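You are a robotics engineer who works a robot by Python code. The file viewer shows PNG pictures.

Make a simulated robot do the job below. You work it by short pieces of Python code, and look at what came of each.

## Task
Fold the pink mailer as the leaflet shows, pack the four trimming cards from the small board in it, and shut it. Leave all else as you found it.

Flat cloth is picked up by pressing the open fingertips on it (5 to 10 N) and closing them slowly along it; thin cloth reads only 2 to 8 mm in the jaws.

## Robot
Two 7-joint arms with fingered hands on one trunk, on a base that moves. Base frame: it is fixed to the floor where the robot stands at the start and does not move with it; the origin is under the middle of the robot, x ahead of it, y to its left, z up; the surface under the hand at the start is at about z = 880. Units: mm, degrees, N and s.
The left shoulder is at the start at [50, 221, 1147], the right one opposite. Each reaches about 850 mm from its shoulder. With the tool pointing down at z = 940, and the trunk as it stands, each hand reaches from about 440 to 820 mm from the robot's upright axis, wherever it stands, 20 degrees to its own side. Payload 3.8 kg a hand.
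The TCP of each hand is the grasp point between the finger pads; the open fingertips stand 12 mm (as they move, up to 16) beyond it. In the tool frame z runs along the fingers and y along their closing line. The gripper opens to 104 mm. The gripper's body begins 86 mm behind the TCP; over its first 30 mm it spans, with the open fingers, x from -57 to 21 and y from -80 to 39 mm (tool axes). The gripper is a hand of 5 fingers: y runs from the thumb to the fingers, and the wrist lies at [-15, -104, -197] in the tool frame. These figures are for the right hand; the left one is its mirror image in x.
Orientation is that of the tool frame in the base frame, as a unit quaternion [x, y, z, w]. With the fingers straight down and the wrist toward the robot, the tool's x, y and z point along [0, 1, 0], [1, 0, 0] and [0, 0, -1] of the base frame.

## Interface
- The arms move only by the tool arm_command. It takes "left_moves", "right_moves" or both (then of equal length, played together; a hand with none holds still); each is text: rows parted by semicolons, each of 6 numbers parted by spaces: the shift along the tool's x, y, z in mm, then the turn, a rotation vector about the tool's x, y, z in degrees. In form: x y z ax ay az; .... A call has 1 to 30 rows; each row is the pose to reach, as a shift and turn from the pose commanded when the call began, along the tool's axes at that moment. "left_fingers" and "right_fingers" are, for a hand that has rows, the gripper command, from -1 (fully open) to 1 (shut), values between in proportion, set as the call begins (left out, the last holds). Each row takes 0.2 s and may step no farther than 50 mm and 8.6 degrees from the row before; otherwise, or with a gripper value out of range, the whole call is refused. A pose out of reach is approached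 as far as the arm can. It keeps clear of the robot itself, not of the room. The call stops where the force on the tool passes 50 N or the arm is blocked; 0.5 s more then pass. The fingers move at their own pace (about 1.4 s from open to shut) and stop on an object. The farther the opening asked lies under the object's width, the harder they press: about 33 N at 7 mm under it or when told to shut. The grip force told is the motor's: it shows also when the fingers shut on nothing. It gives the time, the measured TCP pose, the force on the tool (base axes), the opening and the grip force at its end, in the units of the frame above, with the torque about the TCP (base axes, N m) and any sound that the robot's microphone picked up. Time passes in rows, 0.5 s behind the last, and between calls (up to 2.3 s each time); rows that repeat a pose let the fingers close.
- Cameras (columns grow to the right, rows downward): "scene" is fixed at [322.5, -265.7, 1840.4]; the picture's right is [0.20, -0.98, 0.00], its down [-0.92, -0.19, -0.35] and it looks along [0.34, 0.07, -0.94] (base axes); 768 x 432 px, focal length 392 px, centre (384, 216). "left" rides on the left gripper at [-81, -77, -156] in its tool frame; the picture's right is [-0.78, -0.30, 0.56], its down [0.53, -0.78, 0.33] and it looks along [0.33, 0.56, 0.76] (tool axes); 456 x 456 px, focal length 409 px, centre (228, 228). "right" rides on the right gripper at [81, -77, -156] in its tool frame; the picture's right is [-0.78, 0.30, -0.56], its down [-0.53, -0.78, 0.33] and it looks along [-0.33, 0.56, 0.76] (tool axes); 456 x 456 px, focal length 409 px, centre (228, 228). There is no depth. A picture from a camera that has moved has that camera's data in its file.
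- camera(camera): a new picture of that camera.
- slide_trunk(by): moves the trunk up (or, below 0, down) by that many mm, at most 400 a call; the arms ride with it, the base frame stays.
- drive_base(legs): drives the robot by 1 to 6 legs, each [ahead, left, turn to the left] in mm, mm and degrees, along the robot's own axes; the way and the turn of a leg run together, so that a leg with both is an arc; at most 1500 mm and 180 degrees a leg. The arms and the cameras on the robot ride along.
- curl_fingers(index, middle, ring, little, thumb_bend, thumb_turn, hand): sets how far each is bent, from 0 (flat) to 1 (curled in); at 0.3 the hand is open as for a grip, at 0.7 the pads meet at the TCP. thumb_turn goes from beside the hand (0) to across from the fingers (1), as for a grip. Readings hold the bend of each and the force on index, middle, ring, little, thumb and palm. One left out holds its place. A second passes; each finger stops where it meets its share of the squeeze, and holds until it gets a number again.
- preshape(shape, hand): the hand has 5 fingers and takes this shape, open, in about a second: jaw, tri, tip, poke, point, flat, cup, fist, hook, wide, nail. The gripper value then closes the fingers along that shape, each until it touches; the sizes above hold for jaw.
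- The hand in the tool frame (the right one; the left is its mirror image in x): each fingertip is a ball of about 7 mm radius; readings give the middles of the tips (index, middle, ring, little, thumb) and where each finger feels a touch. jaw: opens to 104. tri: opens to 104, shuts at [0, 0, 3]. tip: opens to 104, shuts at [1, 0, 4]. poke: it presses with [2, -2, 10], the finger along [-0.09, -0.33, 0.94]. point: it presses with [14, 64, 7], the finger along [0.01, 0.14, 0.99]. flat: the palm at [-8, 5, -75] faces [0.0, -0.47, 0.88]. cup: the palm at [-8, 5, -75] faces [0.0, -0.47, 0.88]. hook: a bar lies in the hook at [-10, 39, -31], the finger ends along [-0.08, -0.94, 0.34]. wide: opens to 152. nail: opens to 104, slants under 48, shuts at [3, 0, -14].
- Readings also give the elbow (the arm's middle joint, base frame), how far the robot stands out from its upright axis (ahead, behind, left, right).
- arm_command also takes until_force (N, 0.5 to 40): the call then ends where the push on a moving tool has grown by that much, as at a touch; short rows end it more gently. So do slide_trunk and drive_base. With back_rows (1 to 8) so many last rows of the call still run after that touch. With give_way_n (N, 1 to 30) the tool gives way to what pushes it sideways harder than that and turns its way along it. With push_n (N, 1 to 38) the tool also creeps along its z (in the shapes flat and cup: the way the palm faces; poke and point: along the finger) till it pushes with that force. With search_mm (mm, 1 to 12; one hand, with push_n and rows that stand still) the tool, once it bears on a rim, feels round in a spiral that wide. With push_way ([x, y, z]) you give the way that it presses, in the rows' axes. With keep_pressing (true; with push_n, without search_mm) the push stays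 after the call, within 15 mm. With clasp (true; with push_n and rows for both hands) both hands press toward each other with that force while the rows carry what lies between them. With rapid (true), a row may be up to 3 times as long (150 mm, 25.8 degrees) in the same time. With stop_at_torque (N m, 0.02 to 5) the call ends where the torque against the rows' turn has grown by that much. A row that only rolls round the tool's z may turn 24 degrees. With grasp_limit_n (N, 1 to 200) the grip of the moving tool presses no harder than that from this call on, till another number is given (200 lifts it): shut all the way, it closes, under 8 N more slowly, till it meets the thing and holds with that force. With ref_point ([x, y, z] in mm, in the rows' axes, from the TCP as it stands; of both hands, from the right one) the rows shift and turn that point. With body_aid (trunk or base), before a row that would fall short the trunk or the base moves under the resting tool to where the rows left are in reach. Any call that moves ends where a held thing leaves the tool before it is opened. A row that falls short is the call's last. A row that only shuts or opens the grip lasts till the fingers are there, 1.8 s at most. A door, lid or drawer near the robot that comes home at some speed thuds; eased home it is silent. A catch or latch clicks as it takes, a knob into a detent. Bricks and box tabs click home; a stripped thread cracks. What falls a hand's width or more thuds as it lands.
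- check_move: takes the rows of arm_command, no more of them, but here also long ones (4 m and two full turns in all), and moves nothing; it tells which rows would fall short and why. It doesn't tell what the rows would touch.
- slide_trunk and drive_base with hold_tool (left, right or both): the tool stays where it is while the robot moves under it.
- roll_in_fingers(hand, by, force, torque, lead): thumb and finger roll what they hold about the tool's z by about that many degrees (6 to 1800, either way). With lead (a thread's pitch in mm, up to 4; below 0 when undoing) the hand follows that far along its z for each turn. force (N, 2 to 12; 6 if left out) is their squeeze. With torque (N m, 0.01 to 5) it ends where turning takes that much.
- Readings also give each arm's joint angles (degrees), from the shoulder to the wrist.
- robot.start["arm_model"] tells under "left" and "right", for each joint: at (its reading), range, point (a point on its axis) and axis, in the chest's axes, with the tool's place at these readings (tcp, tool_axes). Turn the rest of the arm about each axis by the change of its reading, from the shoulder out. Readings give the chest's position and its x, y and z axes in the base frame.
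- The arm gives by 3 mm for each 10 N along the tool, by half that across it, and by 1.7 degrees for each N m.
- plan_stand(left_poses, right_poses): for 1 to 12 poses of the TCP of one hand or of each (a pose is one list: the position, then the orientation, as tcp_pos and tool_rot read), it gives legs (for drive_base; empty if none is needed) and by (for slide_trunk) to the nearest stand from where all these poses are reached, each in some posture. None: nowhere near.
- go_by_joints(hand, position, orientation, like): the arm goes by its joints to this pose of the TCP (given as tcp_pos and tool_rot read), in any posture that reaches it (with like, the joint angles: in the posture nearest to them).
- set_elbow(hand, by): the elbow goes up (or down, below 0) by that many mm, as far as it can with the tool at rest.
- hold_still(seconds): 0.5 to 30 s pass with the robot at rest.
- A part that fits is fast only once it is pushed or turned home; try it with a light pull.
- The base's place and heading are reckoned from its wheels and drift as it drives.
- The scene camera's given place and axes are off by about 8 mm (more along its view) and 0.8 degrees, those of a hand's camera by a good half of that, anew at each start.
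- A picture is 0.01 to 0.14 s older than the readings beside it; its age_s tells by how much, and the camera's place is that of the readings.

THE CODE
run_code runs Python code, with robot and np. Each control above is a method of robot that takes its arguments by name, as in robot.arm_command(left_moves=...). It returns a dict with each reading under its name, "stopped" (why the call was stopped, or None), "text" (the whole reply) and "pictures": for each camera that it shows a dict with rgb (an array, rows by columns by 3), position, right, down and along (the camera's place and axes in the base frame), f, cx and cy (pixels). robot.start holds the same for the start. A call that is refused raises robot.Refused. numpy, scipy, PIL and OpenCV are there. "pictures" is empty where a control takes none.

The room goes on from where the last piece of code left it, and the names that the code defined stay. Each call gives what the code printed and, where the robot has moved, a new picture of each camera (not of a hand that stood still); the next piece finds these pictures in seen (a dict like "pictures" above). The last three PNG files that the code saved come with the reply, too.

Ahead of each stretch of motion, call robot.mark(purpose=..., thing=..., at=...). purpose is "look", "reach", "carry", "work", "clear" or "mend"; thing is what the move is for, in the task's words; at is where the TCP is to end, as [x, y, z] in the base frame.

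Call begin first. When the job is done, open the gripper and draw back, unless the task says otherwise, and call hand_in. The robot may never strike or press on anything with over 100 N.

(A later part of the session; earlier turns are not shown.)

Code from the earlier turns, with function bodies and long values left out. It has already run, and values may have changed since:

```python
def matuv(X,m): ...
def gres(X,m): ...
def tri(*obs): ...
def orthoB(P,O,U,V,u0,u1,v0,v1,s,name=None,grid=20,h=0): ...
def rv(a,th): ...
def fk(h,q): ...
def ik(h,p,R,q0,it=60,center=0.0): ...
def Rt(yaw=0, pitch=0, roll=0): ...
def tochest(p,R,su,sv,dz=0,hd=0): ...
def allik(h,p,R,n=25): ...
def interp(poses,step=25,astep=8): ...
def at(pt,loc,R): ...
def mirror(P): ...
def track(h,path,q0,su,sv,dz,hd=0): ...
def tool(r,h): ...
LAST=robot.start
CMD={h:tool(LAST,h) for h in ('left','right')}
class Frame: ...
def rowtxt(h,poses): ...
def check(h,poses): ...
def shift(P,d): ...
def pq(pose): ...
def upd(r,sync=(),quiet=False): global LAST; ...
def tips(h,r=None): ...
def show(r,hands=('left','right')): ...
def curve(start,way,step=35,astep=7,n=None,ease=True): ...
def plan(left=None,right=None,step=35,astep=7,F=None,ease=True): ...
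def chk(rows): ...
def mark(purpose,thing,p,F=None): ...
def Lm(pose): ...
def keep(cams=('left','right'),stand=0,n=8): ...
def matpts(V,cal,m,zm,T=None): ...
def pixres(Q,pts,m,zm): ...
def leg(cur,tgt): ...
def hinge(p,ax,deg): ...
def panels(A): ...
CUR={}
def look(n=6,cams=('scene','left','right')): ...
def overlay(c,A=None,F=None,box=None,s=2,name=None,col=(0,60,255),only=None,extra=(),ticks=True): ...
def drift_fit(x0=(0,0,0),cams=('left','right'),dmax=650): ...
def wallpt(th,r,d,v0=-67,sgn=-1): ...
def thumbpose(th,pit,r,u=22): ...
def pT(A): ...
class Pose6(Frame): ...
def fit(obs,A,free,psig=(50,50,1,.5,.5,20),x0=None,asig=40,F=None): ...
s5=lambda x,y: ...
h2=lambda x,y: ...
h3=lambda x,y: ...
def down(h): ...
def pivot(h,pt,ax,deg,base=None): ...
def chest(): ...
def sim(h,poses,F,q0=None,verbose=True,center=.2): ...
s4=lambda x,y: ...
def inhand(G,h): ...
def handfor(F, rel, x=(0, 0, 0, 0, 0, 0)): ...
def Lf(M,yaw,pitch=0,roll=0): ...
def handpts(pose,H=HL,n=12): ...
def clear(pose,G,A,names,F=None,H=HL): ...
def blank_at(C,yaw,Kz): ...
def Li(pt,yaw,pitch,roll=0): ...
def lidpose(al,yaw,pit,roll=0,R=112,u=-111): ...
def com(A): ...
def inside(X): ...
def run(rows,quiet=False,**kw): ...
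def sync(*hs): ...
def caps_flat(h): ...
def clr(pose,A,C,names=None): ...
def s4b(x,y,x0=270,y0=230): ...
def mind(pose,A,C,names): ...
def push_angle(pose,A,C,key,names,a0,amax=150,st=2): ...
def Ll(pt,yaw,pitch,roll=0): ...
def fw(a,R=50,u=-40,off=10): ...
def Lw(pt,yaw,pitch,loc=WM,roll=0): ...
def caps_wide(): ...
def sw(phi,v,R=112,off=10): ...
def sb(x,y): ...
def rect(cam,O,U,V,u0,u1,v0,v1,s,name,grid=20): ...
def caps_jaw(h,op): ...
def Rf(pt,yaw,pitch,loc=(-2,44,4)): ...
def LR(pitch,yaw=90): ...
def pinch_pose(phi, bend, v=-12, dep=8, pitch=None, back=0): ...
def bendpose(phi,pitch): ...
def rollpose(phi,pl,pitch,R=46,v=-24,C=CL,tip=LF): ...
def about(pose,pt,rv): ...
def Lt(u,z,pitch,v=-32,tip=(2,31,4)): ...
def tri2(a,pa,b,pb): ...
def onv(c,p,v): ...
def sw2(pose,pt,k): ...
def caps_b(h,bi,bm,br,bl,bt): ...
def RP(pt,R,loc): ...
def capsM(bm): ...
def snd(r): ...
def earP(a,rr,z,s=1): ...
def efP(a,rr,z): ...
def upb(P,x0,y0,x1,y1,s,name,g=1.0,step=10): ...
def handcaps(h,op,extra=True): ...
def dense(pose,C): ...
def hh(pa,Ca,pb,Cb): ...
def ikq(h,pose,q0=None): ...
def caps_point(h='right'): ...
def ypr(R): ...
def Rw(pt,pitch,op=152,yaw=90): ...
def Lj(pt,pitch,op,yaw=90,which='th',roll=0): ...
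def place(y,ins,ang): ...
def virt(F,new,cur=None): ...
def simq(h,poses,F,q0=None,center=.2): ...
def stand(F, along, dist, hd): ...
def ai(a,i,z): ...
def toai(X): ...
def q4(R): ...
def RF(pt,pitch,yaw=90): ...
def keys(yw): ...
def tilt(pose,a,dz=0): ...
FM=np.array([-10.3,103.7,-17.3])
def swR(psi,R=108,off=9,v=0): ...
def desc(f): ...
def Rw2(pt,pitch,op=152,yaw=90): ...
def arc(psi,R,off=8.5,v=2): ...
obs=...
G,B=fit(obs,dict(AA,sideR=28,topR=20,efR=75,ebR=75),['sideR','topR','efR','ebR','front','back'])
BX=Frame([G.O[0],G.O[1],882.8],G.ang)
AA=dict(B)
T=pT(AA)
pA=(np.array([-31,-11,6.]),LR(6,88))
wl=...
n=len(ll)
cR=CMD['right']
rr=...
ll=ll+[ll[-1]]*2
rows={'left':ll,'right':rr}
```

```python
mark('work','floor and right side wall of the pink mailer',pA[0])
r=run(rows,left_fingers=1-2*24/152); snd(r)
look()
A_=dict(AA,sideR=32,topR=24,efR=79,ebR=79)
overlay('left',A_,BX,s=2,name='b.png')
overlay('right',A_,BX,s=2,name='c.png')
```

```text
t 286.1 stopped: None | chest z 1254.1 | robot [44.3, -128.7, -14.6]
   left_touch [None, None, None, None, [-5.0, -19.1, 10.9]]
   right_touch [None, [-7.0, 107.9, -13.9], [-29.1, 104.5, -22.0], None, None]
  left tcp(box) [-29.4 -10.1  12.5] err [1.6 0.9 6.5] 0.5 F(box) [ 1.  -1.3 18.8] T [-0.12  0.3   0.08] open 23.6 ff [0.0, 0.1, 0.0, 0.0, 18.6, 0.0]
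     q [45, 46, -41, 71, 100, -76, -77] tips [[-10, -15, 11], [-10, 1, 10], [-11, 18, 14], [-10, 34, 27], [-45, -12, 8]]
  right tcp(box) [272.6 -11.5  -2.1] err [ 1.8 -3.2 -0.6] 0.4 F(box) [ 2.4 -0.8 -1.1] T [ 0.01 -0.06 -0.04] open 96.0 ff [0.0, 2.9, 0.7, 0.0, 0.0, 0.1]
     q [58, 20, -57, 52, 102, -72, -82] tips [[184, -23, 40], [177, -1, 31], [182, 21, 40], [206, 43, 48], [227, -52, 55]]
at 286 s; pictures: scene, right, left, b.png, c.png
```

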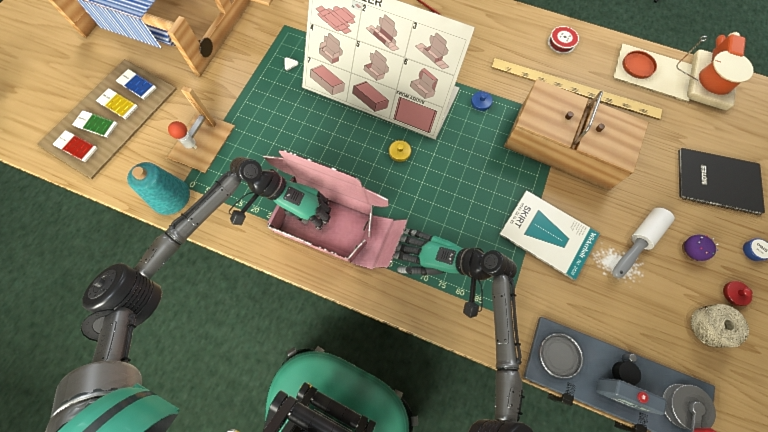

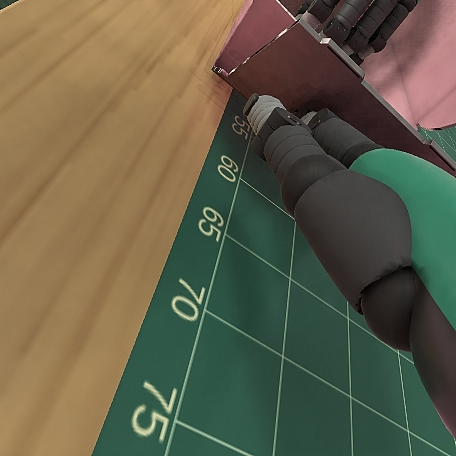

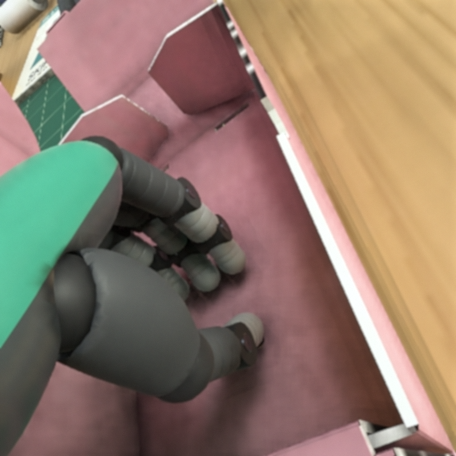

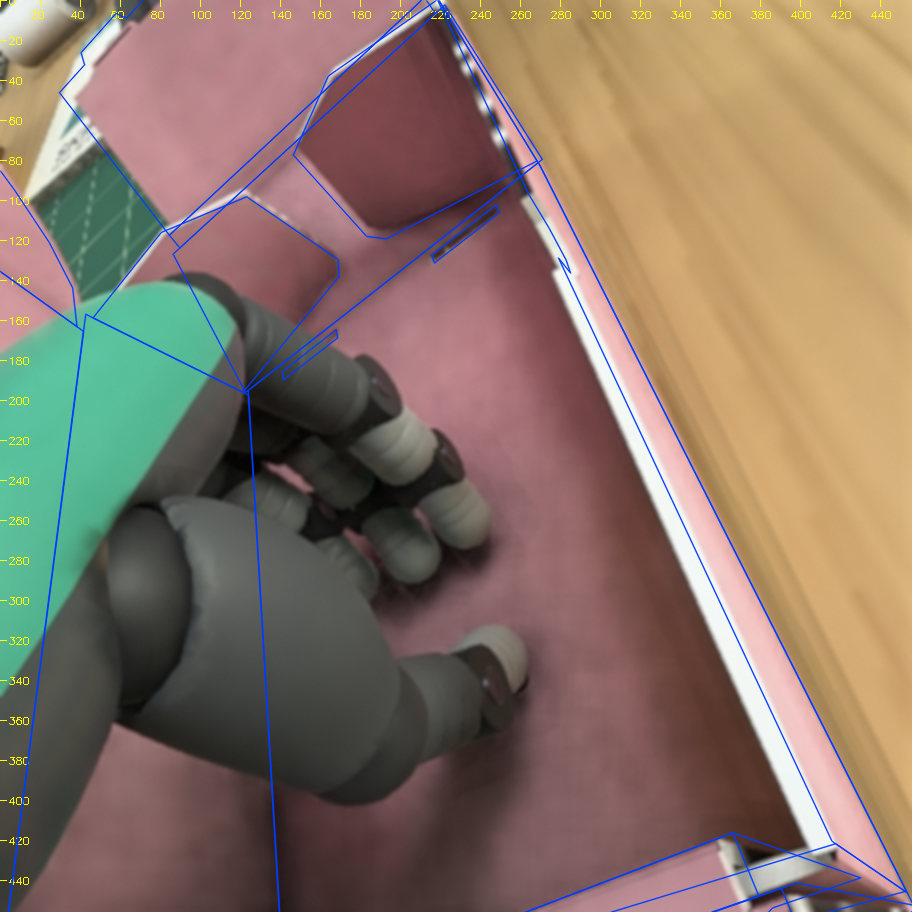

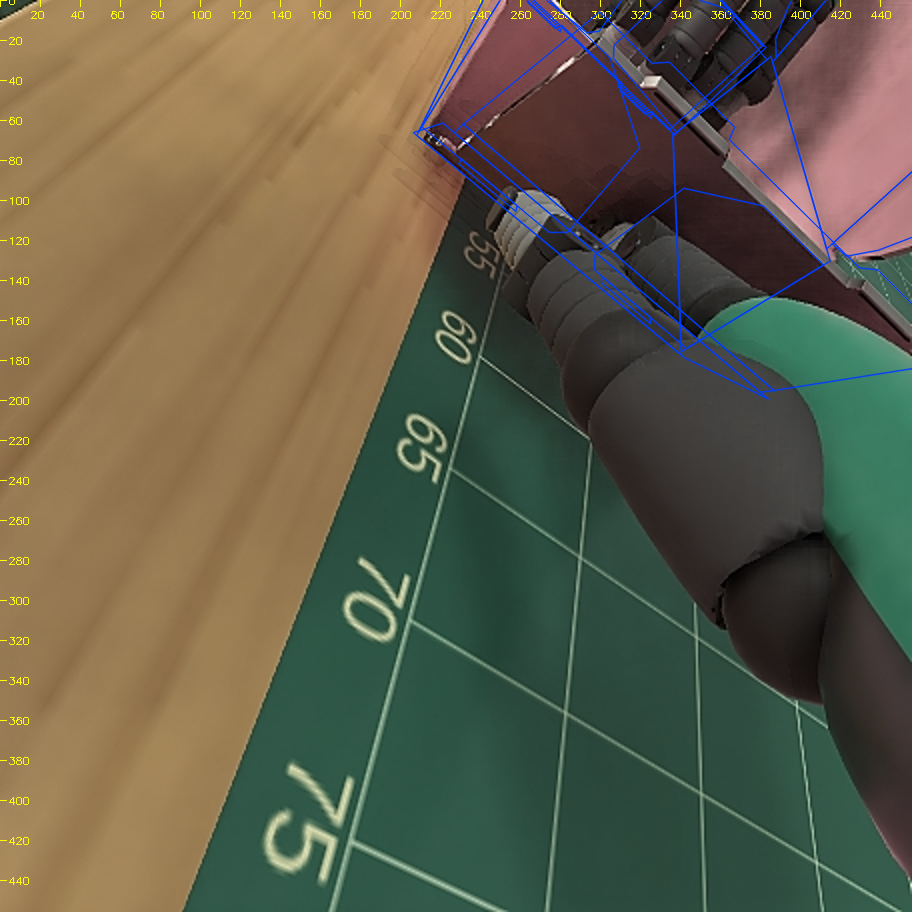

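```python
upb(CUR['left'],20,0,290,200,4,'a.png')
upb(CUR['right'],200,0,456,170,4,'b.png')
upb(CUR['scene'],320,190,430,290,8,'c.png')
```

```text
at 286 s; pictures: a.png, b.png, c.png
```

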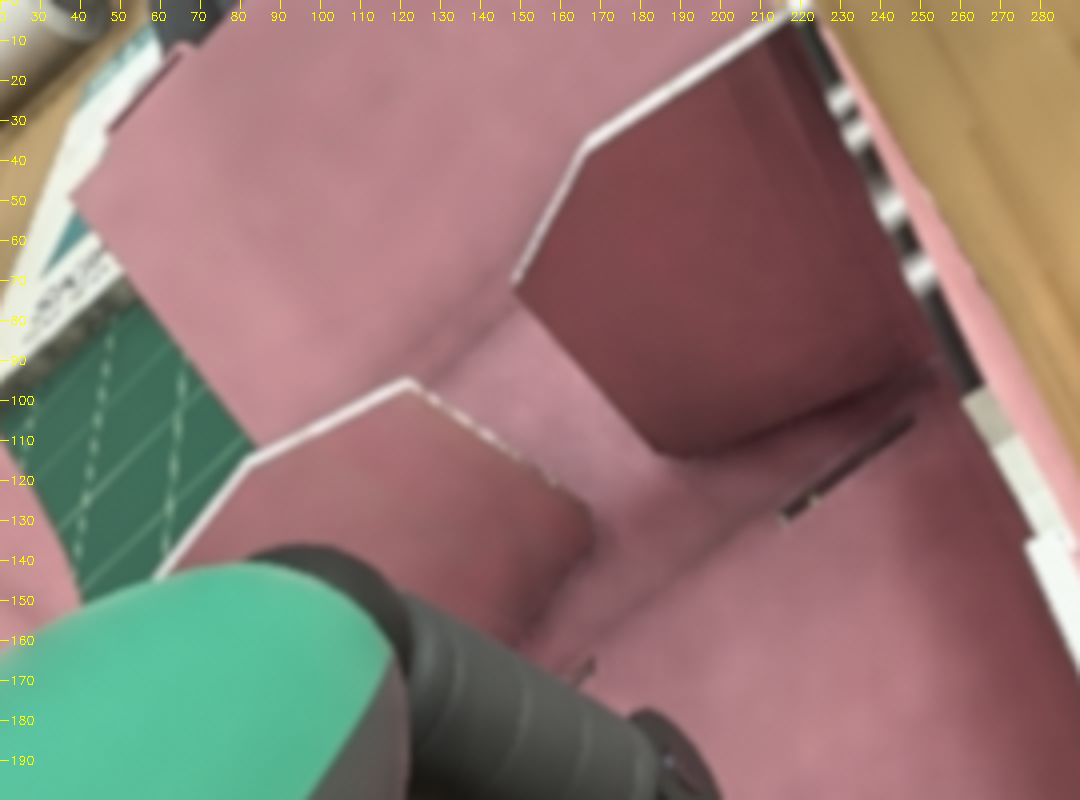

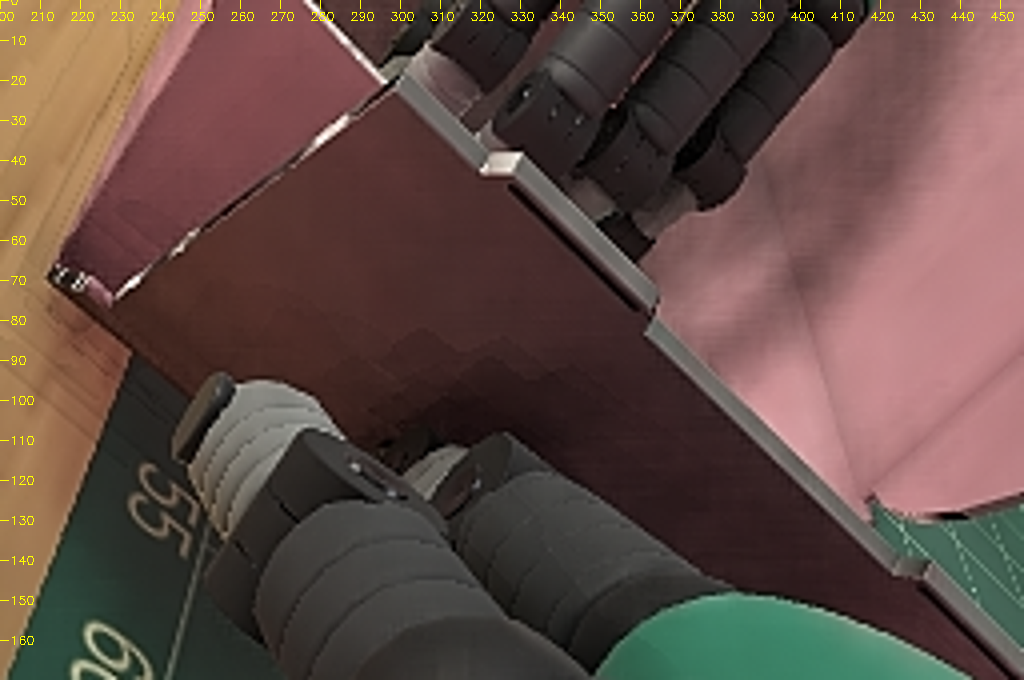

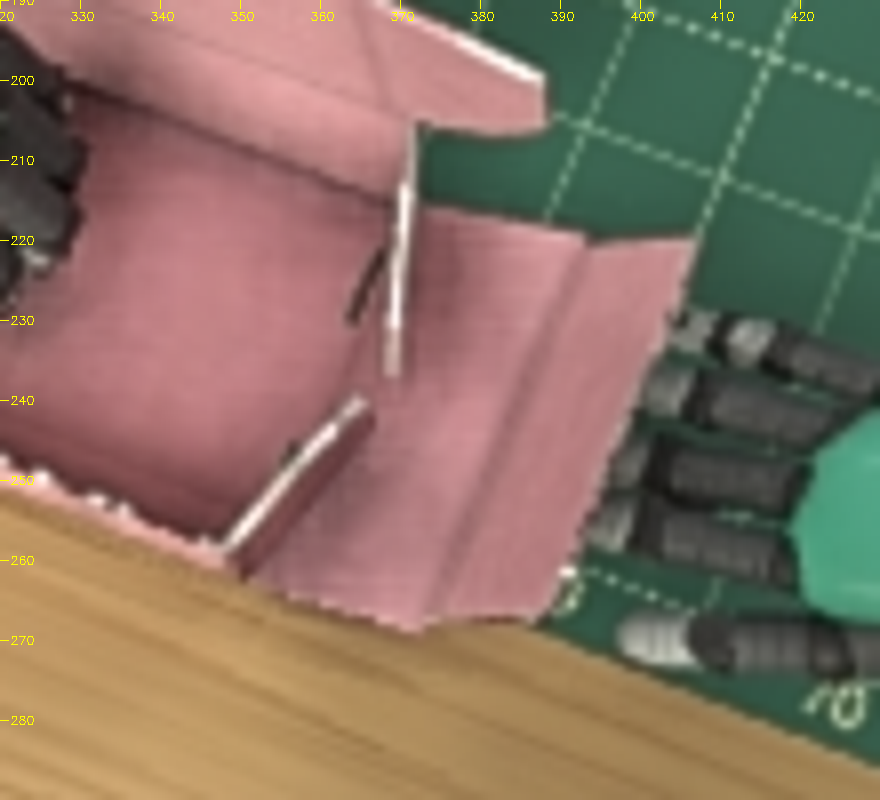

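```python
def thloc(op): return np.array([0.2,-np.interp(op,(0,104,152),(7,59,83.2)),np.interp(op,(0,50,104,112,152),(3,3,2,-0.7,-14.7))])
def fgloc(op): return np.array([11,np.interp(op,(0,104,152),(7,59,83.3)),np.interp(op,(0,104,112,152),(4,4,3,-12.5))])
def LT(pt,pitch,op,yaw=88):
    R_=LR(pitch,yaw); return (np.array(pt,float)-R_@thloc(op),R_)
def capsW(h,op):
    b=np.interp(op,(0,104,152),(0.7,0.3,0.125))
    C=handcaps(h,min(op,104)); C2=caps_b(h,b,b,b,b,np.interp(op,(0,104,152),(0.7,0.48,0)) if False else 0.48)
    C=dict(C)
    for k in 'imrl': C[k]=C2[k]
    if op>104:
        p,r_=C['t']; p=np.array(p,float).copy(); dlt=thloc(op)-thloc(104)
        for j,wg in enumerate(np.linspace(1,0.2,len(p))): p[j]+=wg*dlt
        C['t']=(p,r_)
    return C
TH=np.array([-34,-16.5,2.])
pE=LT(TH,11,152); print(pE[0], pE[0]+pE[1]@fgloc(152))
wl=[(np.array([-18,-12,34.]),LR(11,88)),(np.array([22,-14,54.]),LR(19,88)),(np.array([56,-14,50.]),LR(20,88)),(np.array([61,-14,30.]),LR(15,88)),(np.array([57,-14,17.]),LR(12,88)),(np.array([51,-14,11.]),LR(11,88)),pE]
ll=list(plan(left=wl,step=14)['left']); n=len(ll)
rU=BX.w(RF((183,2,30),11))
rows={'left':ll,'right':[rU]*n}
rows['right'][0]=BX.w(RF((180,2,32),11.5))
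chk(rows)
AA.update(sideR=25,topR=21)
for i,pl in enumerate(ll):
    a=BX.invp(pl); op=min(152,24+((i+1)*0.2+0.27)*73)
    m=clr(a,AA,capsW('left',op),['sideL','innL','topL','front','back','lid','wingL','wingR','tuck','efR','ebR','sideR','innR'])
    print(i,a[0].round(),int(op),'th',(a[0]+a[1]@thloc(op)).round(),'fg',(a[0]+a[1]@fgloc(op)).round(),sorted([(float(v.split()[0]),k,v) for k,v in m.items()])[:2])
```

```text
[ 50.43 -13.75   3.45] [129.38   0.01  31.61]
13 rows: every row is in reach
0 [-29. -11.  13.] 58 th [-65. -12.   5.] fg [ 7.  1. 13.] [(11.0, 't', '11 innL@2.0'), (12.0, 'e', '12 innL@0.0')]
1 [-24. -12.  25.] 72 th [-67. -13.  16.] fg [19.  1. 28.] [(14.0, 't', '14 innL@1.9'), (16.0, 'w', '16 wingL@0.5')]
2 [-16. -12.  36.] 87 th [-65. -14.  23.] fg [34.  1. 42.] [(18.0, 'w', '18 wingL@0.4'), (19.0, 't', '19 innL@1.6')]
3 [ -6. -13.  44.] 102 th [-61. -15.  28.] fg [51.  0. 55.] [(20.0, 'b2', '20 lid@1.0'), (20.0, 'w', '20 wingL@0.4')]
4 [  6. -13.  50.] 116 th [-57. -15.  34.] fg [69. -0. 68.] [(20.0, 'b2', '20 lid@1.0'), (21.0, 'p', '21 lid@1.0')]
5 [ 19. -14.  54.] 131 th [-52. -16.  37.] fg [86. -1. 82.] [(20.0, 'b2', '20 lid@1.0'), (22.0, 'p', '22 lid@1.0')]
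6 [ 33. -14.  54.] 145 th [-47. -17.  39.] fg [105.  -1.  90.] [(21.0, 'b2', '21 lid@1.0'), (21.0, 'w', '21 tuck@0.5')]
7 [ 46. -14.  52.] 152 th [-37. -17.  38.] fg [120.  -0.  92.] [(20.0, 'w', '20 tuck@0.8'), (21.0, 'b2', '21 lid@1.0')]
8 [ 58. -14.  47.] 152 th [-25. -17.  33.] fg [132.  -0.  87.] [(19.0, 'w', '19 tuck@0.9'), (21.0, 'b2', '21 lid@1.0')]
9 [ 61. -14.  34.] 152 th [-23. -17.  25.] fg [137.  -0.  69.] [(11.0, 'l', '11 ebR@0.0'), (13.0, 'i', '13 efR@0.0')]
10 [ 59. -14.  21.] 152 th [-26. -17.  17.] fg [137.  -0.  51.] [(-5.0, 'l', '-5 ebR@0.0'), (1.0, 'i', '1 efR@0.5')]
11 [ 51. -14.  10.] 152 th [-34. -17.   9.] fg [130.  -0.  38.] [(-8.0, 'i', '-8 efR@0.6'), (-8.0, 'r', '-8 ebR@0.5')]
12 [ 50. -14.   3.] 152 th [-34. -16.   2.] fg [129.   0.  32.] [(-8.0, 'i', '-8 efR@0.6'), (-8.0, 'r', '-8 ebR@0.5')]
at 286 s; pictures: scene
```

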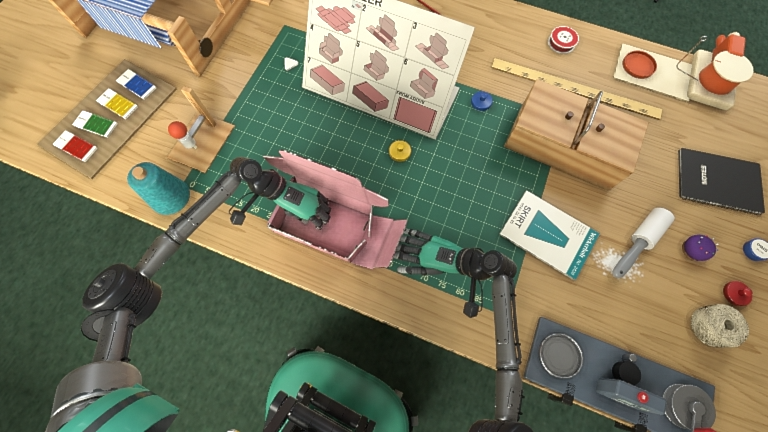

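```python
CW=caps_wide(); print({k:np.round(v[0]).tolist() for k,v in CW.items()})
def capsW(h,op):
    C=dict(handcaps(h,min(op,104)))
    if op<=104: return C
    s=-1 if h=='left' else 1; w=(op-104)/48
    Wd={'i':[(6,81.8,-15.4),(6,81,-37),(7,72,-58),(8,28,-68)],'m':[(-11,83.3,-12.5),(-11,83,-35),(-11,74,-58),(-10,28,-68)],'r':[(-28.4,83.3,-17),(-28,82,-39),(-28,72,-60),(-28,28,-68)],'l':[(-46,78.3,-38.7),(-46,74,-55),(-45,60,-68),(-45,18,-72)]}
    for k,v in Wd.items():
        p,r_=C[k]; q=np.array(v,float)*np.array([s,1,1]); C[k]=((1-w)*np.array(p)+w*q,r_)
    p,r_=C['t']; p=np.array(p,float).copy(); dlt=thloc(op)-thloc(104)
    for j,wg in enumerate(np.linspace(1,0.2,len(p))): p[j]+=wg*dlt
    C['t']=(p,r_)
    return C
TH=np.array([-31,-16.5,2.])
pE=LT(TH,12.5,152); print(pE[0], pE[0]+pE[1]@fgloc(152))
wl=[(np.array([-18,-12,34.]),LR(11,88)),(np.array([22,-14,54.]),LR(19,88)),(np.array([56,-14,50.]),LR(20,88)),(np.array([63,-14,32.]),LR(16,88)),(np.array([60,-14,19.]),LR(13,88)),(np.array([54,-14,13.]),LR(12.5,88)),pE]
ll=list(plan(left=wl,step=13)['left']); n=len(ll)
rows={'left':ll,'right':[rU]*n}
rows['right'][0]=BX.w(RF((180,2,32),11.5))
chk(rows)
for i,pl in enumerate(ll):
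    a=BX.invp(pl); op=min(152,24+((i+1)*0.2+0.27)*73)
    m=clr(a,AA,capsW('left',op),['sideL','innL','topL','front','back','lid','wingL','wingR','tuck','efR','ebR','sideR','innR'])
    print(i,a[0].round(),int(op),'th',(a[0]+a[1]@thloc(op)).round(),'fg',(a[0]+a[1]@fgloc(op)).round(),sorted([(float(v.split()[0]),k,v) for k,v in m.items()])[:3])
```

```text
{'i': [[-7.0, 82.0, -14.0], [-7.0, 72.0, -31.0], [-8.0, 58.0, -47.0], [-8.0, 27.0, -68.0]], 'm': [[11.0, 87.0, -13.0], [11.0, 76.0, -30.0], [10.0, 60.0, -47.0], [10.0, 27.0, -68.0]], 'r': [[29.0, 86.0, -19.0], [29.0, 75.0, -35.0], [28.0, 60.0, -50.0], [28.0, 27.0, -68.0]], 'l': [[48.0, 78.0, -37.0], [47.0, 63.0, -45.0], [46.0, 46.0, -55.0], [45.0, 17.0, -72.0]], 't': [[-5.0, -80.0, -10.0], [-4.0, -66.0, -30.0], [-4.0, -48.0, -50.0], [-5.0, -25.0, -85.0]], 'p': [[-5.0, 5.0, -92.0], [40.0, 5.0, -92.0]]}
[ 53.37 -13.75   5.66] [131.55  -0.02  35.89]
14 rows: every row is in reach
0 [-29. -11.  12.] 58 th [-65. -12.   5.] fg [ 6.  1. 12.] [(11.0, 't', '11 innL@2.0'), (12.0, 'e', '12 innL@0.0'), (14.0, 'w', '14 wingL@0.6')]
1 [-25. -12.  23.] 72 th [-68. -13.  14.] fg [18.  1. 26.] [(13.0, 't', '13 innL@2.0'), (16.0, 'w', '16 wingL@0.5'), (18.0, 'e', '18 innL@0.0')]
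2 [-18. -12.  34.] 87 th [-68. -14.  22.] fg [32.  1. 39.] [(17.0, 't', '17 innL@1.6'), (18.0, 'w', '18 wingL@0.4'), (20.0, 'b2', '20 lid@1.0')]
3 [ -9. -13.  42.] 102 th [-65. -14.  26.] fg [48.  0. 52.] [(19.0, 'w', '19 wingL@0.4'), (20.0, 'b2', '20 lid@1.0'), (21.0, 'p', '21 lid@1.0')]
4 [  2. -13.  48.] 116 th [-62. -15.  32.] fg [64.  0. 65.] [(20.0, 'b2', '20 lid@1.0'), (21.0, 'p', '21 lid@1.0'), (21.0, 'w', '21 wingL@0.4')]
5 [ 13. -14.  53.] 131 th [-58. -16.  37.] fg [80. -0. 80.] [(20.0, 'b2', '20 lid@1.0'), (21.0, 'p', '21 lid@1.0'), (22.0, 'w', '22 wingL@0.5')]
6 [ 25. -14.  54.] 145 th [-54. -17.  40.] fg [97. -1. 90.] [(21.0, 'b2', '21 lid@1.0'), (21.0, 'w', '21 tuck@0.5'), (22.0, 'p', '22 lid@1.0')]
7 [ 38. -14.  53.] 152 th [-46. -17.  39.] fg [112.  -1.  93.] [(21.0, 'b2', '21 lid@1.0'), (21.0, 'w', '21 tuck@0.6'), (22.0, 'l', '22 lid@2.0')]
8 [ 50. -14.  52.] 152 th [-33. -17.  37.] fg [124.  -0.  92.] [(20.0, 'w', '20 tuck@0.8'), (21.0, 'b2', '21 lid@1.0'), (22.0, 'p', '22 lid@1.0')]
9 [ 60. -14.  45.] 152 th [-24. -17.  32.] fg [134.  -0.  84.] [(19.0, 'w', '19 tuck@0.9'), (22.0, 'b2', '22 lid@1.0'), (23.0, 'l', '23 wingR@1.0')]
10 [ 63. -14.  33.] 152 th [-21. -17.  24.] fg [139.  -0.  69.] [(15.0, 'i', '15 efR@0.0'), (16.0, 'r', '16 ebR@0.0'), (19.0, 'm', '19 efR@0.0')]
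11 [ 61. -14.  21.] 152 th [-23. -17.  16.] fg [139.  -0.  53.] [(6.0, 'i', '6 efR@0.0'), (6.0, 'r', '6 ebR@0.0'), (10.0, 'l', '10 ebR@0.0')]
12 [ 54. -14.  12.] 152 th [-31. -17.   8.] fg [132.  -0.  42.] [(-4.0, 'r', '-4 ebR@0.4'), (-3.0, 'i', '-3 efR@0.5'), (-2.0, 'l', '-2 ebR@0.0')]
13 [ 53. -14.   6.] 152 th [-31. -16.   2.] fg [132.  -0.  36.] [(-7.0, 'l', '-7 ebR@0.0'), (-6.0, 'i', '-6 efR@0.8'), (-6.0, 'r', '-6 ebR@0.6')]
at 286 s; pictures: scene
```

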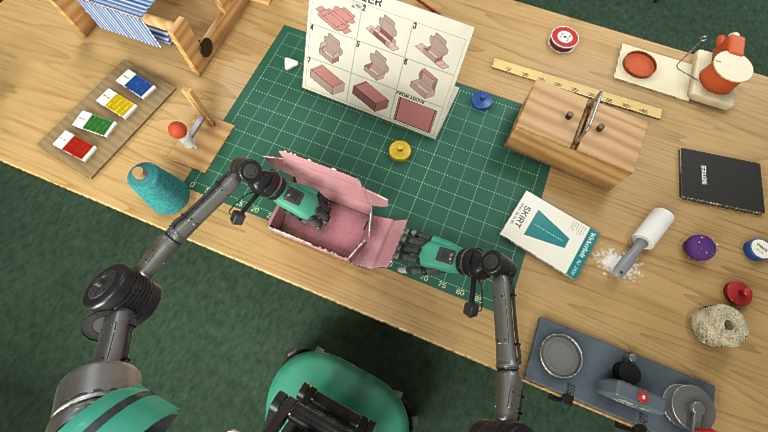

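```python
TH=np.array([-29,-16.5,2.])
pE=LT(TH,12,152); print(pE[0], pE[0]+pE[1]@fgloc(152))
wl=[(np.array([-18,-12,34.]),LR(11,88)),(np.array([22,-14,54.]),LR(19,88)),(np.array([56,-14,50.]),LR(20,88)),(np.array([64,-14,32.]),LR(16,88)),(np.array([61,-14,19.]),LR(13,88)),(np.array([56,-14,12.]),LR(12,88)),pE]
ll=list(plan(left=wl,step=14)['left']); n=len(ll)
rows={'left':ll,'right':[rU]*n}
rows['right'][0]=BX.w(RF((180,2,32),11.5))
chk(rows)
mark('mend','right ears of the pink mailer',pE[0])
r=run(rows,left_fingers=-1); snd(r)
look()
overlay('left',AA,BX,s=2,name='b.png')
upb(CUR['scene'],300,180,430,290,7,'c.png')
```

```text
[ 55.39 -13.75   4.92] [133.84  -0.01  34.47]
13 rows: every row is in reach
t 289.4 stopped: None | chest z 1254.1 | robot [44.3, -128.6, -14.6]
   left_touch [None, None, None, None, [0.1, -85.0, -9.8]]
  left tcp(box) [ 56.6 -13.6   7. ] err [1.2 0.1 2.1] 0.2 F(box) [ 2.  -0.6  8.1] T [-0.02  0.58  0.02] open 152.1 ff [0.1, 0.2, 0.1, 0.0, 7.4, 0.0]
     q [44, 40, -43, 74, 99, -70, -73] tips [[134, -17, 37], [135, 0, 38], [133, 16, 40], [123, 34, 59], [-29, -16, 5]]
  right tcp(box) [281.6  -9.9  -5.6] err [ 0.1 -1.6  1.2] 0.4 F(box) [-0.  -1.  -0.5] T [ 0.    0.   -0.03] open 96.0 ff [0.1, 0.1, 0.1, 0.1, 0.1, 0.0]
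     q [58, 21, -57, 52, 102, -73, -83] tips [[192, -22, 36], [182, 1, 35], [191, 23, 38], [215, 45, 44], [236, -50, 51]]
at 289 s; pictures: scene, right, left, b.png, c.png
```

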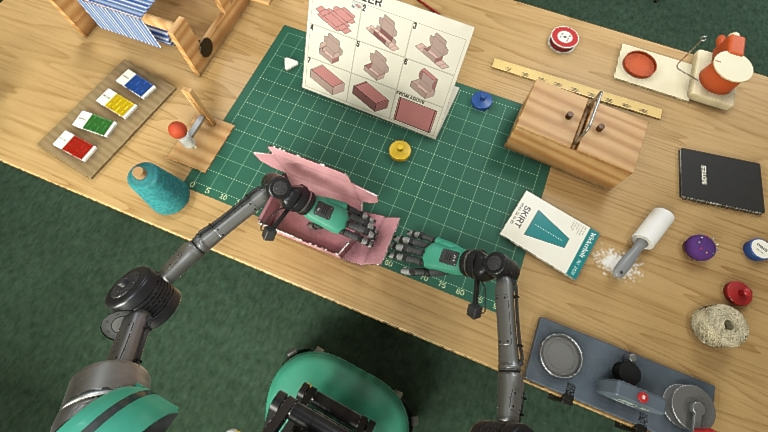

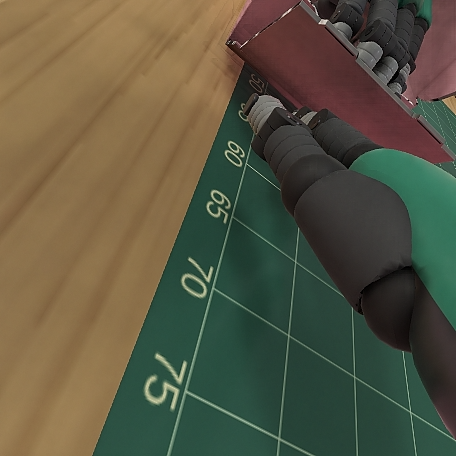

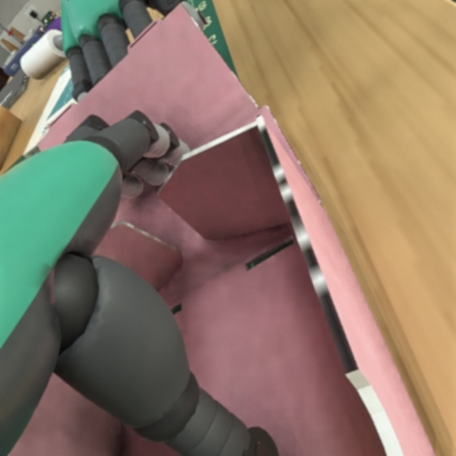

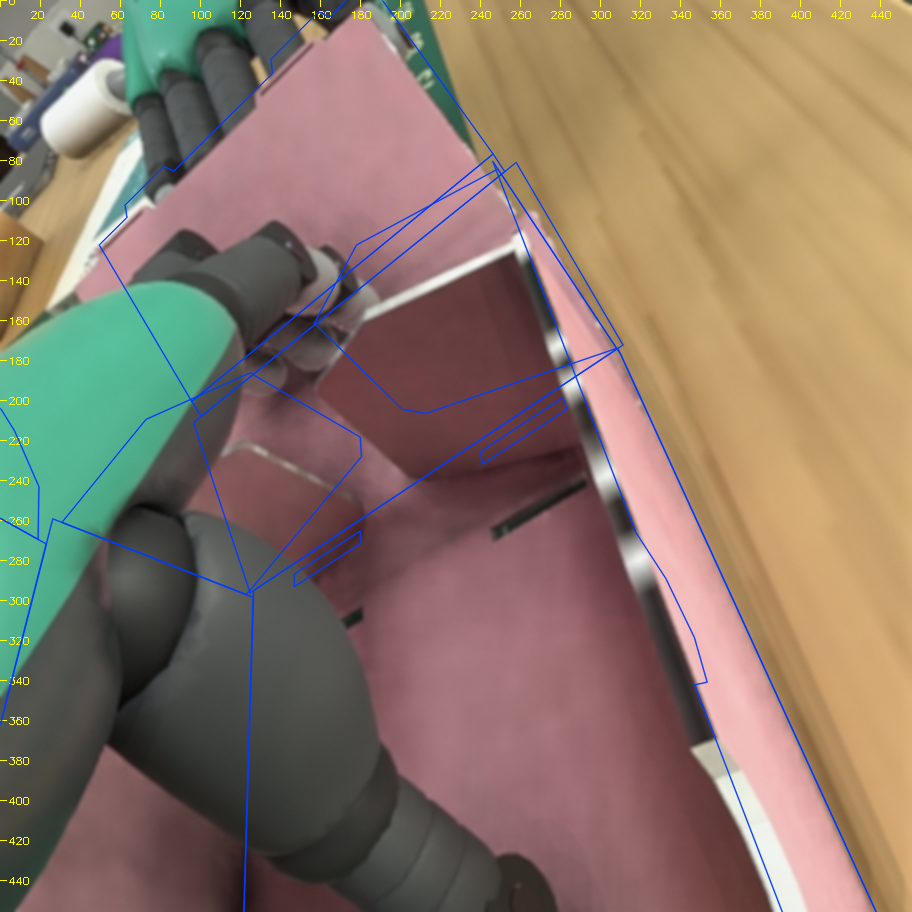

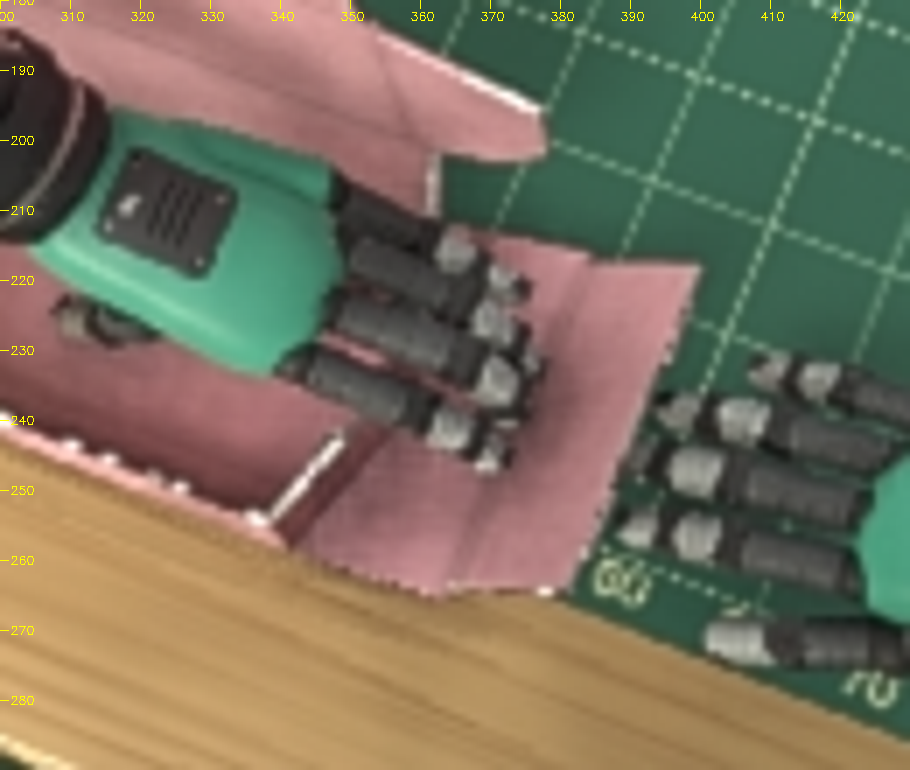

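```python
upb(CUR['left'],100,0,380,400,2.5,'a.png')
upb(CUR['right'],210,0,456,170,4,'b.png')
```

```text
Traceback (most recent call last):
  File "code236", line 1, in <module>
    upb(CUR['left'],100,0,380,400,2.5,'a.png')
    ~~~^^^^^^^^^^^^^^^^^^^^^^^^^^^^^^^^^^^^^^^
  File "code172", line 4, in upb
    Q=dict(P); Q['rgb']=np.clip(255*(P['rgb']/255.)**g,0,255).astype(np.uint8); return up(Q,x0,y0,x1,y1,s,name,step)
                                                                                       ~~^^^^^^^^^^^^^^^^^^^^^^^^^^^
  File "code4", line 3, in up
    im=np.array(Image.fromarray(P['rgb'][y0:y1,x0:x1]).resize(((x1-x0)*s,(y1-y0)*s),Image.BICUBIC))
                ~~~~~~~~~~~~~~~~~~~~~~~~~~~~~~~~~~~~~~~~~~~~~^^^^^^^^^^^^^^^^^^^^^^^^^^^^^^^^^^^^^
TypeError: 'float' object cannot be interpreted as an integer
at 289 s; pictures: none, as the robot has not moved
```

```python
upb(CUR['left'],100,0,380,330,3,'a.png')
upb(CUR['right'],210,0,456,170,4,'b.png')
```

```text
at 289 s; pictures: a.png, b.png
```

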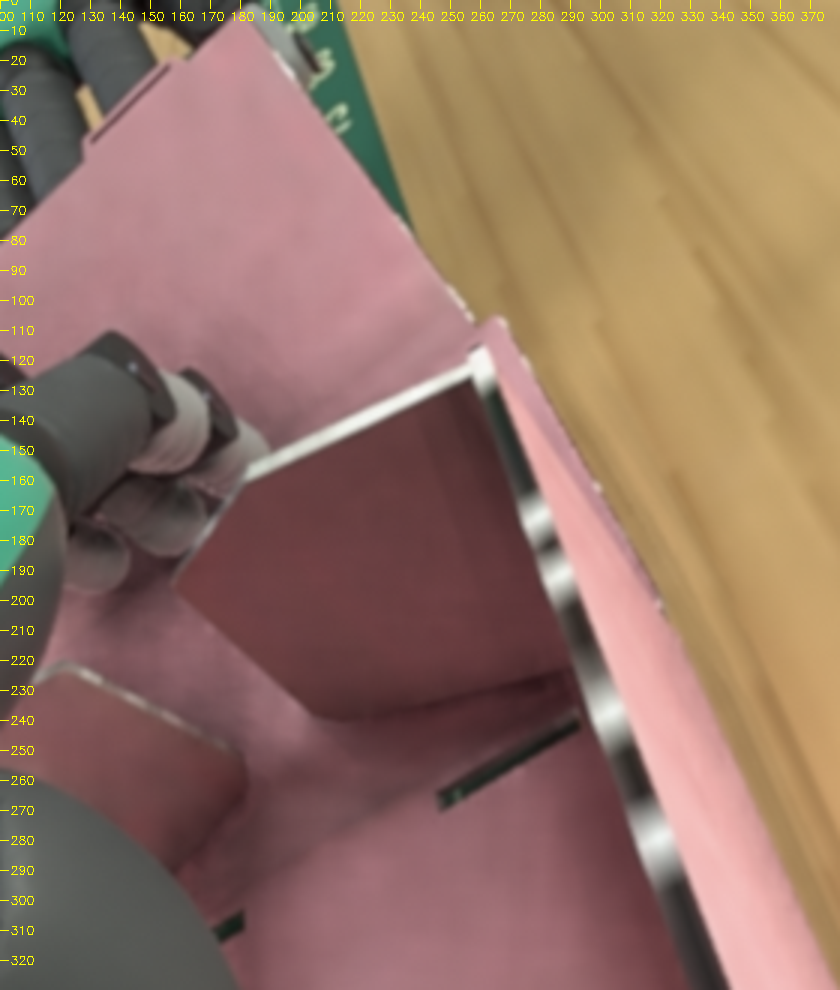

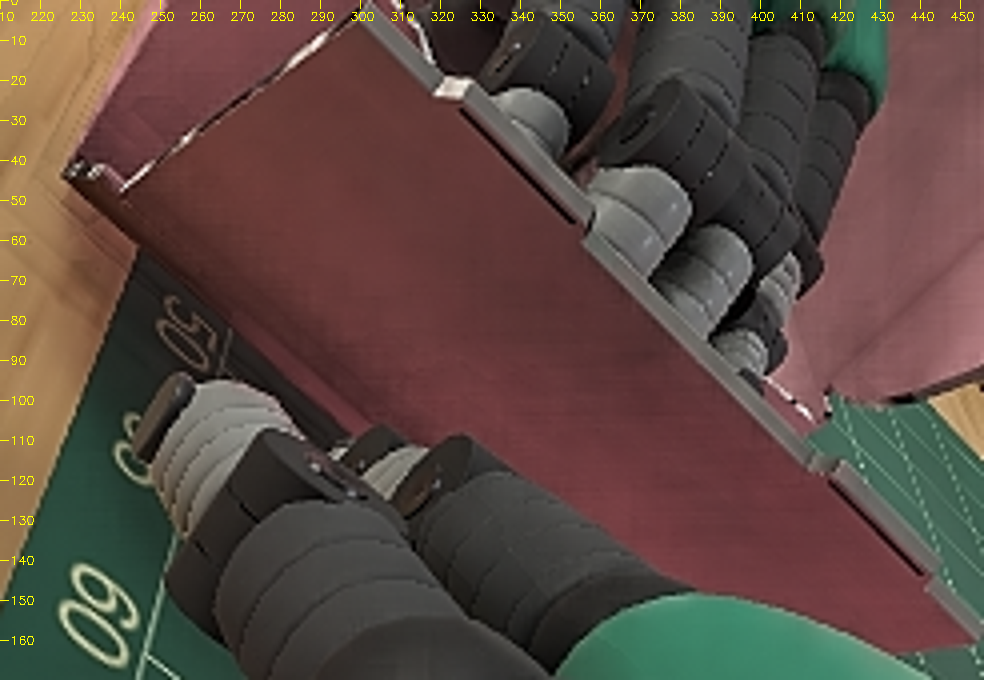

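```python
obs=[('left',(182.5,157),'efR',(143,-126.5,-1.2)),('left',(157.5,193),'efR',(168,-112,-1.2)),('left',(259,121),'efR',(105.5,-128,-1.2)),
('left',(292.5,240.5),'floor',(101.75,-49)),('left',(246.5,267.5),'floor',(101.75,-22)),('left',(181,306),'floor',(101.75,22)),
('left',(181.5,1),'innR',(240,-62)),('left',(265.5,105.5),'sideR',(172,-68.5)),('left',(122,221.5),'ebR',(168,112,-1.2)),
('right',(416,106),'ebR',(105.5,128,-1.2)),('right',(301,2),'innR',(240,-62,-1.2)),('right',(323,22),'innR',(241.7,-46,-1.2)),('right',(356.5,57),'innR',(241.7,-24,-1.2)),('right',(416,117),'innR',(241.7,24,-1.2)),
('scene',(400,218),'innR',(240,62)),('scene',(380.5,264.5),'innR',(240,-62)),('scene',(384.5,216.5),'sideR',(172,68.5)),('scene',(362,265),'sideR',(172,-68.5)),('scene',(362,202),'ebR',(105.5,128,-1.2))]
G,B=fit(obs,dict(AA),['sideR','topR','efR','ebR','front','back'])
print(G.O,G.ang,BX.inv(G.O))
BX=Frame([G.O[0],G.O[1],882.8],G.ang); AA=dict(B)
T=pT(AA)
for pn,q in [('innR',(240,0,-1.2)),('sideR',(172,0,-1.2)),('efR',(163,-69.5,-1.2)),('ebR',(163,69.5,-1.2))]: print(pn,(T[pn]@np.array([*q,1]))[:3])
print(np.array([BX.inv(t) for t in tips('right')]).round(1))
print(np.array([BX.inv(t) for t in tips('left')]).round(1))
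print(BX.invp(CMD['left']),BX.invp(CMD['right'])[0])
```

```text
pose [-26.3   1.6  -0.3   0.1  -0.4  -0.2] {'sideR': '25.2±0.9', 'topR': '25.4±1.6', 'efR': '72.3±0.8', 'ebR': '73.4±1.2', 'front': '85.1±0.5', 'back': '85.0±0.5'} res [-2.  -0.8  0.1  0.3 -0.4 -0.8  0.8  0.1  0.7  0.7  0.1  1.6 -0.8  0.3  0.3 -0.2  0.5 -0.1 -3.  -0.  -5.4 -2.5 -1.2  0.3 -2.2 -2.   0.4  0.2  1.2
 -4.7  1.5 -2.   0.1 -3.6  4.  -0.8  2.1 -3.5]
[614.06 -24.   882.46] -9.299039146450253 [-26.32   1.56  -0.34]
innR [209.99   0.    79.04]
sideR [166.42   0.    26.16]
efR [124.09 -12.99   7.18]
ebR [123.06  12.66   7.26]
[[218.8 -22.8  36.3]
 [208.1   0.2  34.5]
 [217.1  21.9  37.8]
 [241.2  44.   43.9]
 [262.1 -51.   51.2]]
[[160.5 -17.7  37.1]
 [161.5  -1.6  37.6]
 [159.7  14.6  40.2]
 [148.7  33.1  58.6]
 [ -2.6 -17.9   4.9]]
(array([ 81.76, -15.07,   4.92]), array([[-0.04,  0.98,  0.21],
       [ 1.  ,  0.04,  0.01],
       [-0.  ,  0.21, -0.98]])) [307.85  -8.96  -6.77]
at 289 s; pictures: none, as the robot has not moved
```

```python
TH=np.array([-29,-17,-1.5])
pE=LT(TH,13,152); print(pE[0], pE[0]+pE[1]@fgloc(152))
wl=[(np.array([81,-15,15.]),LR(12,88)),(np.array([68,-14.5,17.]),LR(12.5,88)),(np.array([57,-14.3,13.]),LR(13,88)),(np.array([55.5,-14.3,7.]),LR(13,88)),pE]
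ll=[BX.w(p) for p in wl]
rr=list(plan(right=[RF((183,2,29),11)],step=6)['right']); rr=(rr+[rr[-1]]*9)[:len(ll)] if len(rr)<=len(ll) else [BX.w(RF((208-25*f_,2,34-5*f_),11)) for f_ in (0.15,0.4,0.7,0.9,1)]
rows={'left':ll,'right':rr}
chk(rows)
mark('mend','right ears of the pink mailer',pE[0])
r=run(rows); snd(r)
look()
overlay('left',AA,BX,s=2,name='b.png')
```

```text
[ 55.33 -14.26   2.89] [133.25  -0.53  33.81]
5 rows: every row is in reach
t 291.5 stopped: None | chest z 1253.5 | robot [44.3, -128.6, -14.6]
   left_touch [[-7.9, 70.8, -28.9], None, None, None, [0.1, -84.8, -10.5]]
  left tcp(box) [ 57.6 -12.7   8.2] err [2.3 1.5 5.3] 0.7 F(box) [ 4.7 -2.  13.5] T [-0.05  0.89  0.07] open 152.1 ff [1.0, 0.0, 0.0, 0.2, 11.7, 0.0]
     q [44, 42, -43, 72, 102, -70, -76] tips [[135, -17, 42], [136, 1, 40], [134, 17, 42], [123, 35, 63], [-28, -16, 5]]
  right tcp(box) [282.5  -9.6  -9.2] err [ 1.  -1.3 -1.4] 0.4 F(box) [-0.1 -0.   0.3] T [-0.01 -0.02  0.02] open 96.0 ff [0.1, 0.0, 0.0, 0.1, 0.1, 0.0]
     q [58, 18, -57, 50, 100, -71, -82] tips [[193, -22, 33], [183, 1, 31], [192, 23, 34], [216, 45, 40], [237, -50, 48]]
at 291 s; pictures: scene, right, left, b.png
```

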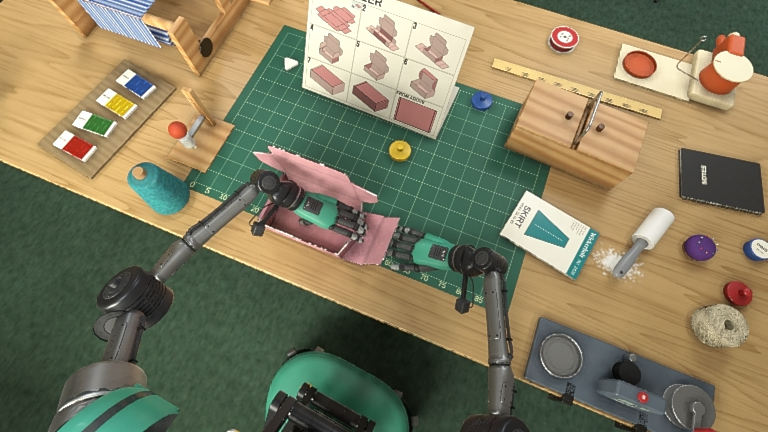

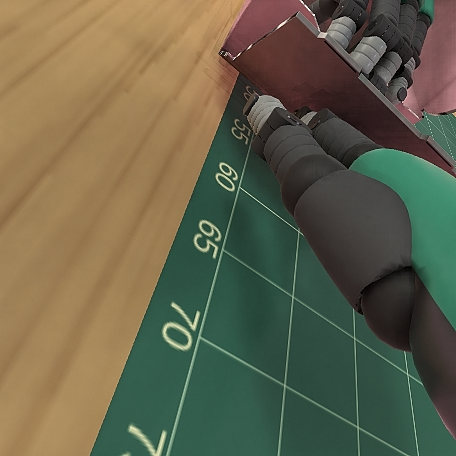

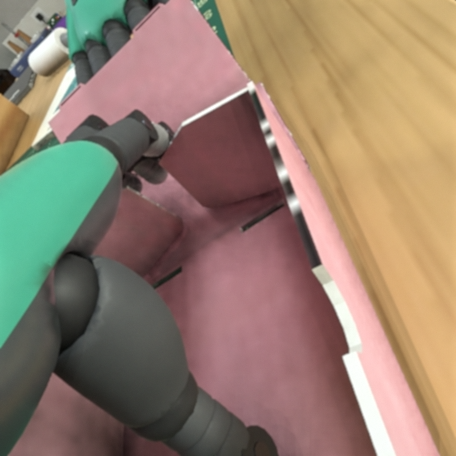

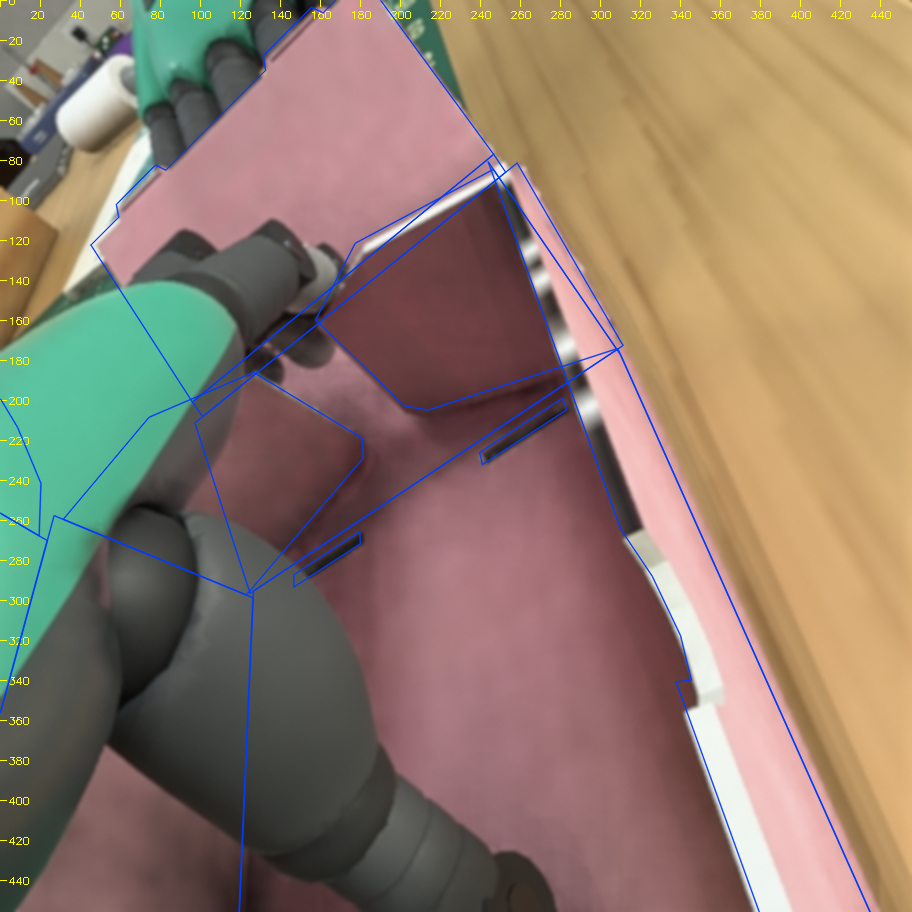

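```python
p1=BX.w(LT(TH,13,130))
wr=[RF(arc(31,72),12),RF(arc(44,64),13),RF(arc(58,58),14)]
rr=[CMD['right']]*2+list(plan(right=wr,step=10)['right'])
rows={'left':[p1]*len(rr),'right':rr}
chk(rows)
print([(BX.invp(p)[0]+BX.invp(p)[1]@FM).round().tolist() for p in rr])
mark('work','right ears and side wall of the pink mailer',wr[-1][0])
r=run(rows,left_fingers=1-2*130/152); snd(r)
look()
A_=dict(AA,sideR=58,topR=25,efR=92,ebR=92)
overlay('left',A_,BX,s=2,name='b.png')
overlay('right',A_,BX,s=2,name='c.png')
```

```text
8 rows: every row is in reach
[[183.0, 2.0, 29.0], [183.0, 2.0, 29.0], [179.0, 2.0, 28.0], [172.0, 2.0, 30.0], [165.0, 2.0, 34.0], [157.0, 2.0, 39.0], [150.0, 2.0, 42.0], [146.0, 2.0, 44.0]]
t 293.5 stopped: None | chest z 1253.5 | robot [44.3, -128.6, -14.6]
   left_touch [[-8.2, 67.0, -26.2], None, None, [44.8, 65.2, -32.1], [0.2, -79.4, -5.1]]
   right_touch [None, [-10.7, 115.2, -20.2], None, None, None]
  left tcp(box) [ 44.  -12.4  13. ] err [1.2 2.3 5.1] 1.0 F(box) [ 0.6 -0.4 13.1] T [0.18 0.31 0.02] open 147.5 ff [0.7, 0.3, 0.0, 4.1, 7.0, 0.1]
     q [43, 43, -41, 72, 104, -72, -78] tips [[116, -15, 41], [117, 1, 41], [114, 17, 42], [105, 34, 61], [-34, -16, 6]]
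  right tcp(box) [242.4  -9.9   2.6] err [ 0.  -1.6  0.8] 0.4 F(box) [ 3.4 -0.2  2.2] T [0.05 0.4  0.01] open 96.0 ff [0.1, 3.9, 0.1, 0.1, 0.0, 0.1]
     q [58, 15, -56, 51, 101, -70, -80] tips [[156, -22, 49], [144, 0, 50], [154, 23, 51], [179, 45, 56], [199, -50, 62]]
at 294 s; pictures: scene, right, left, b.png, c.png
```

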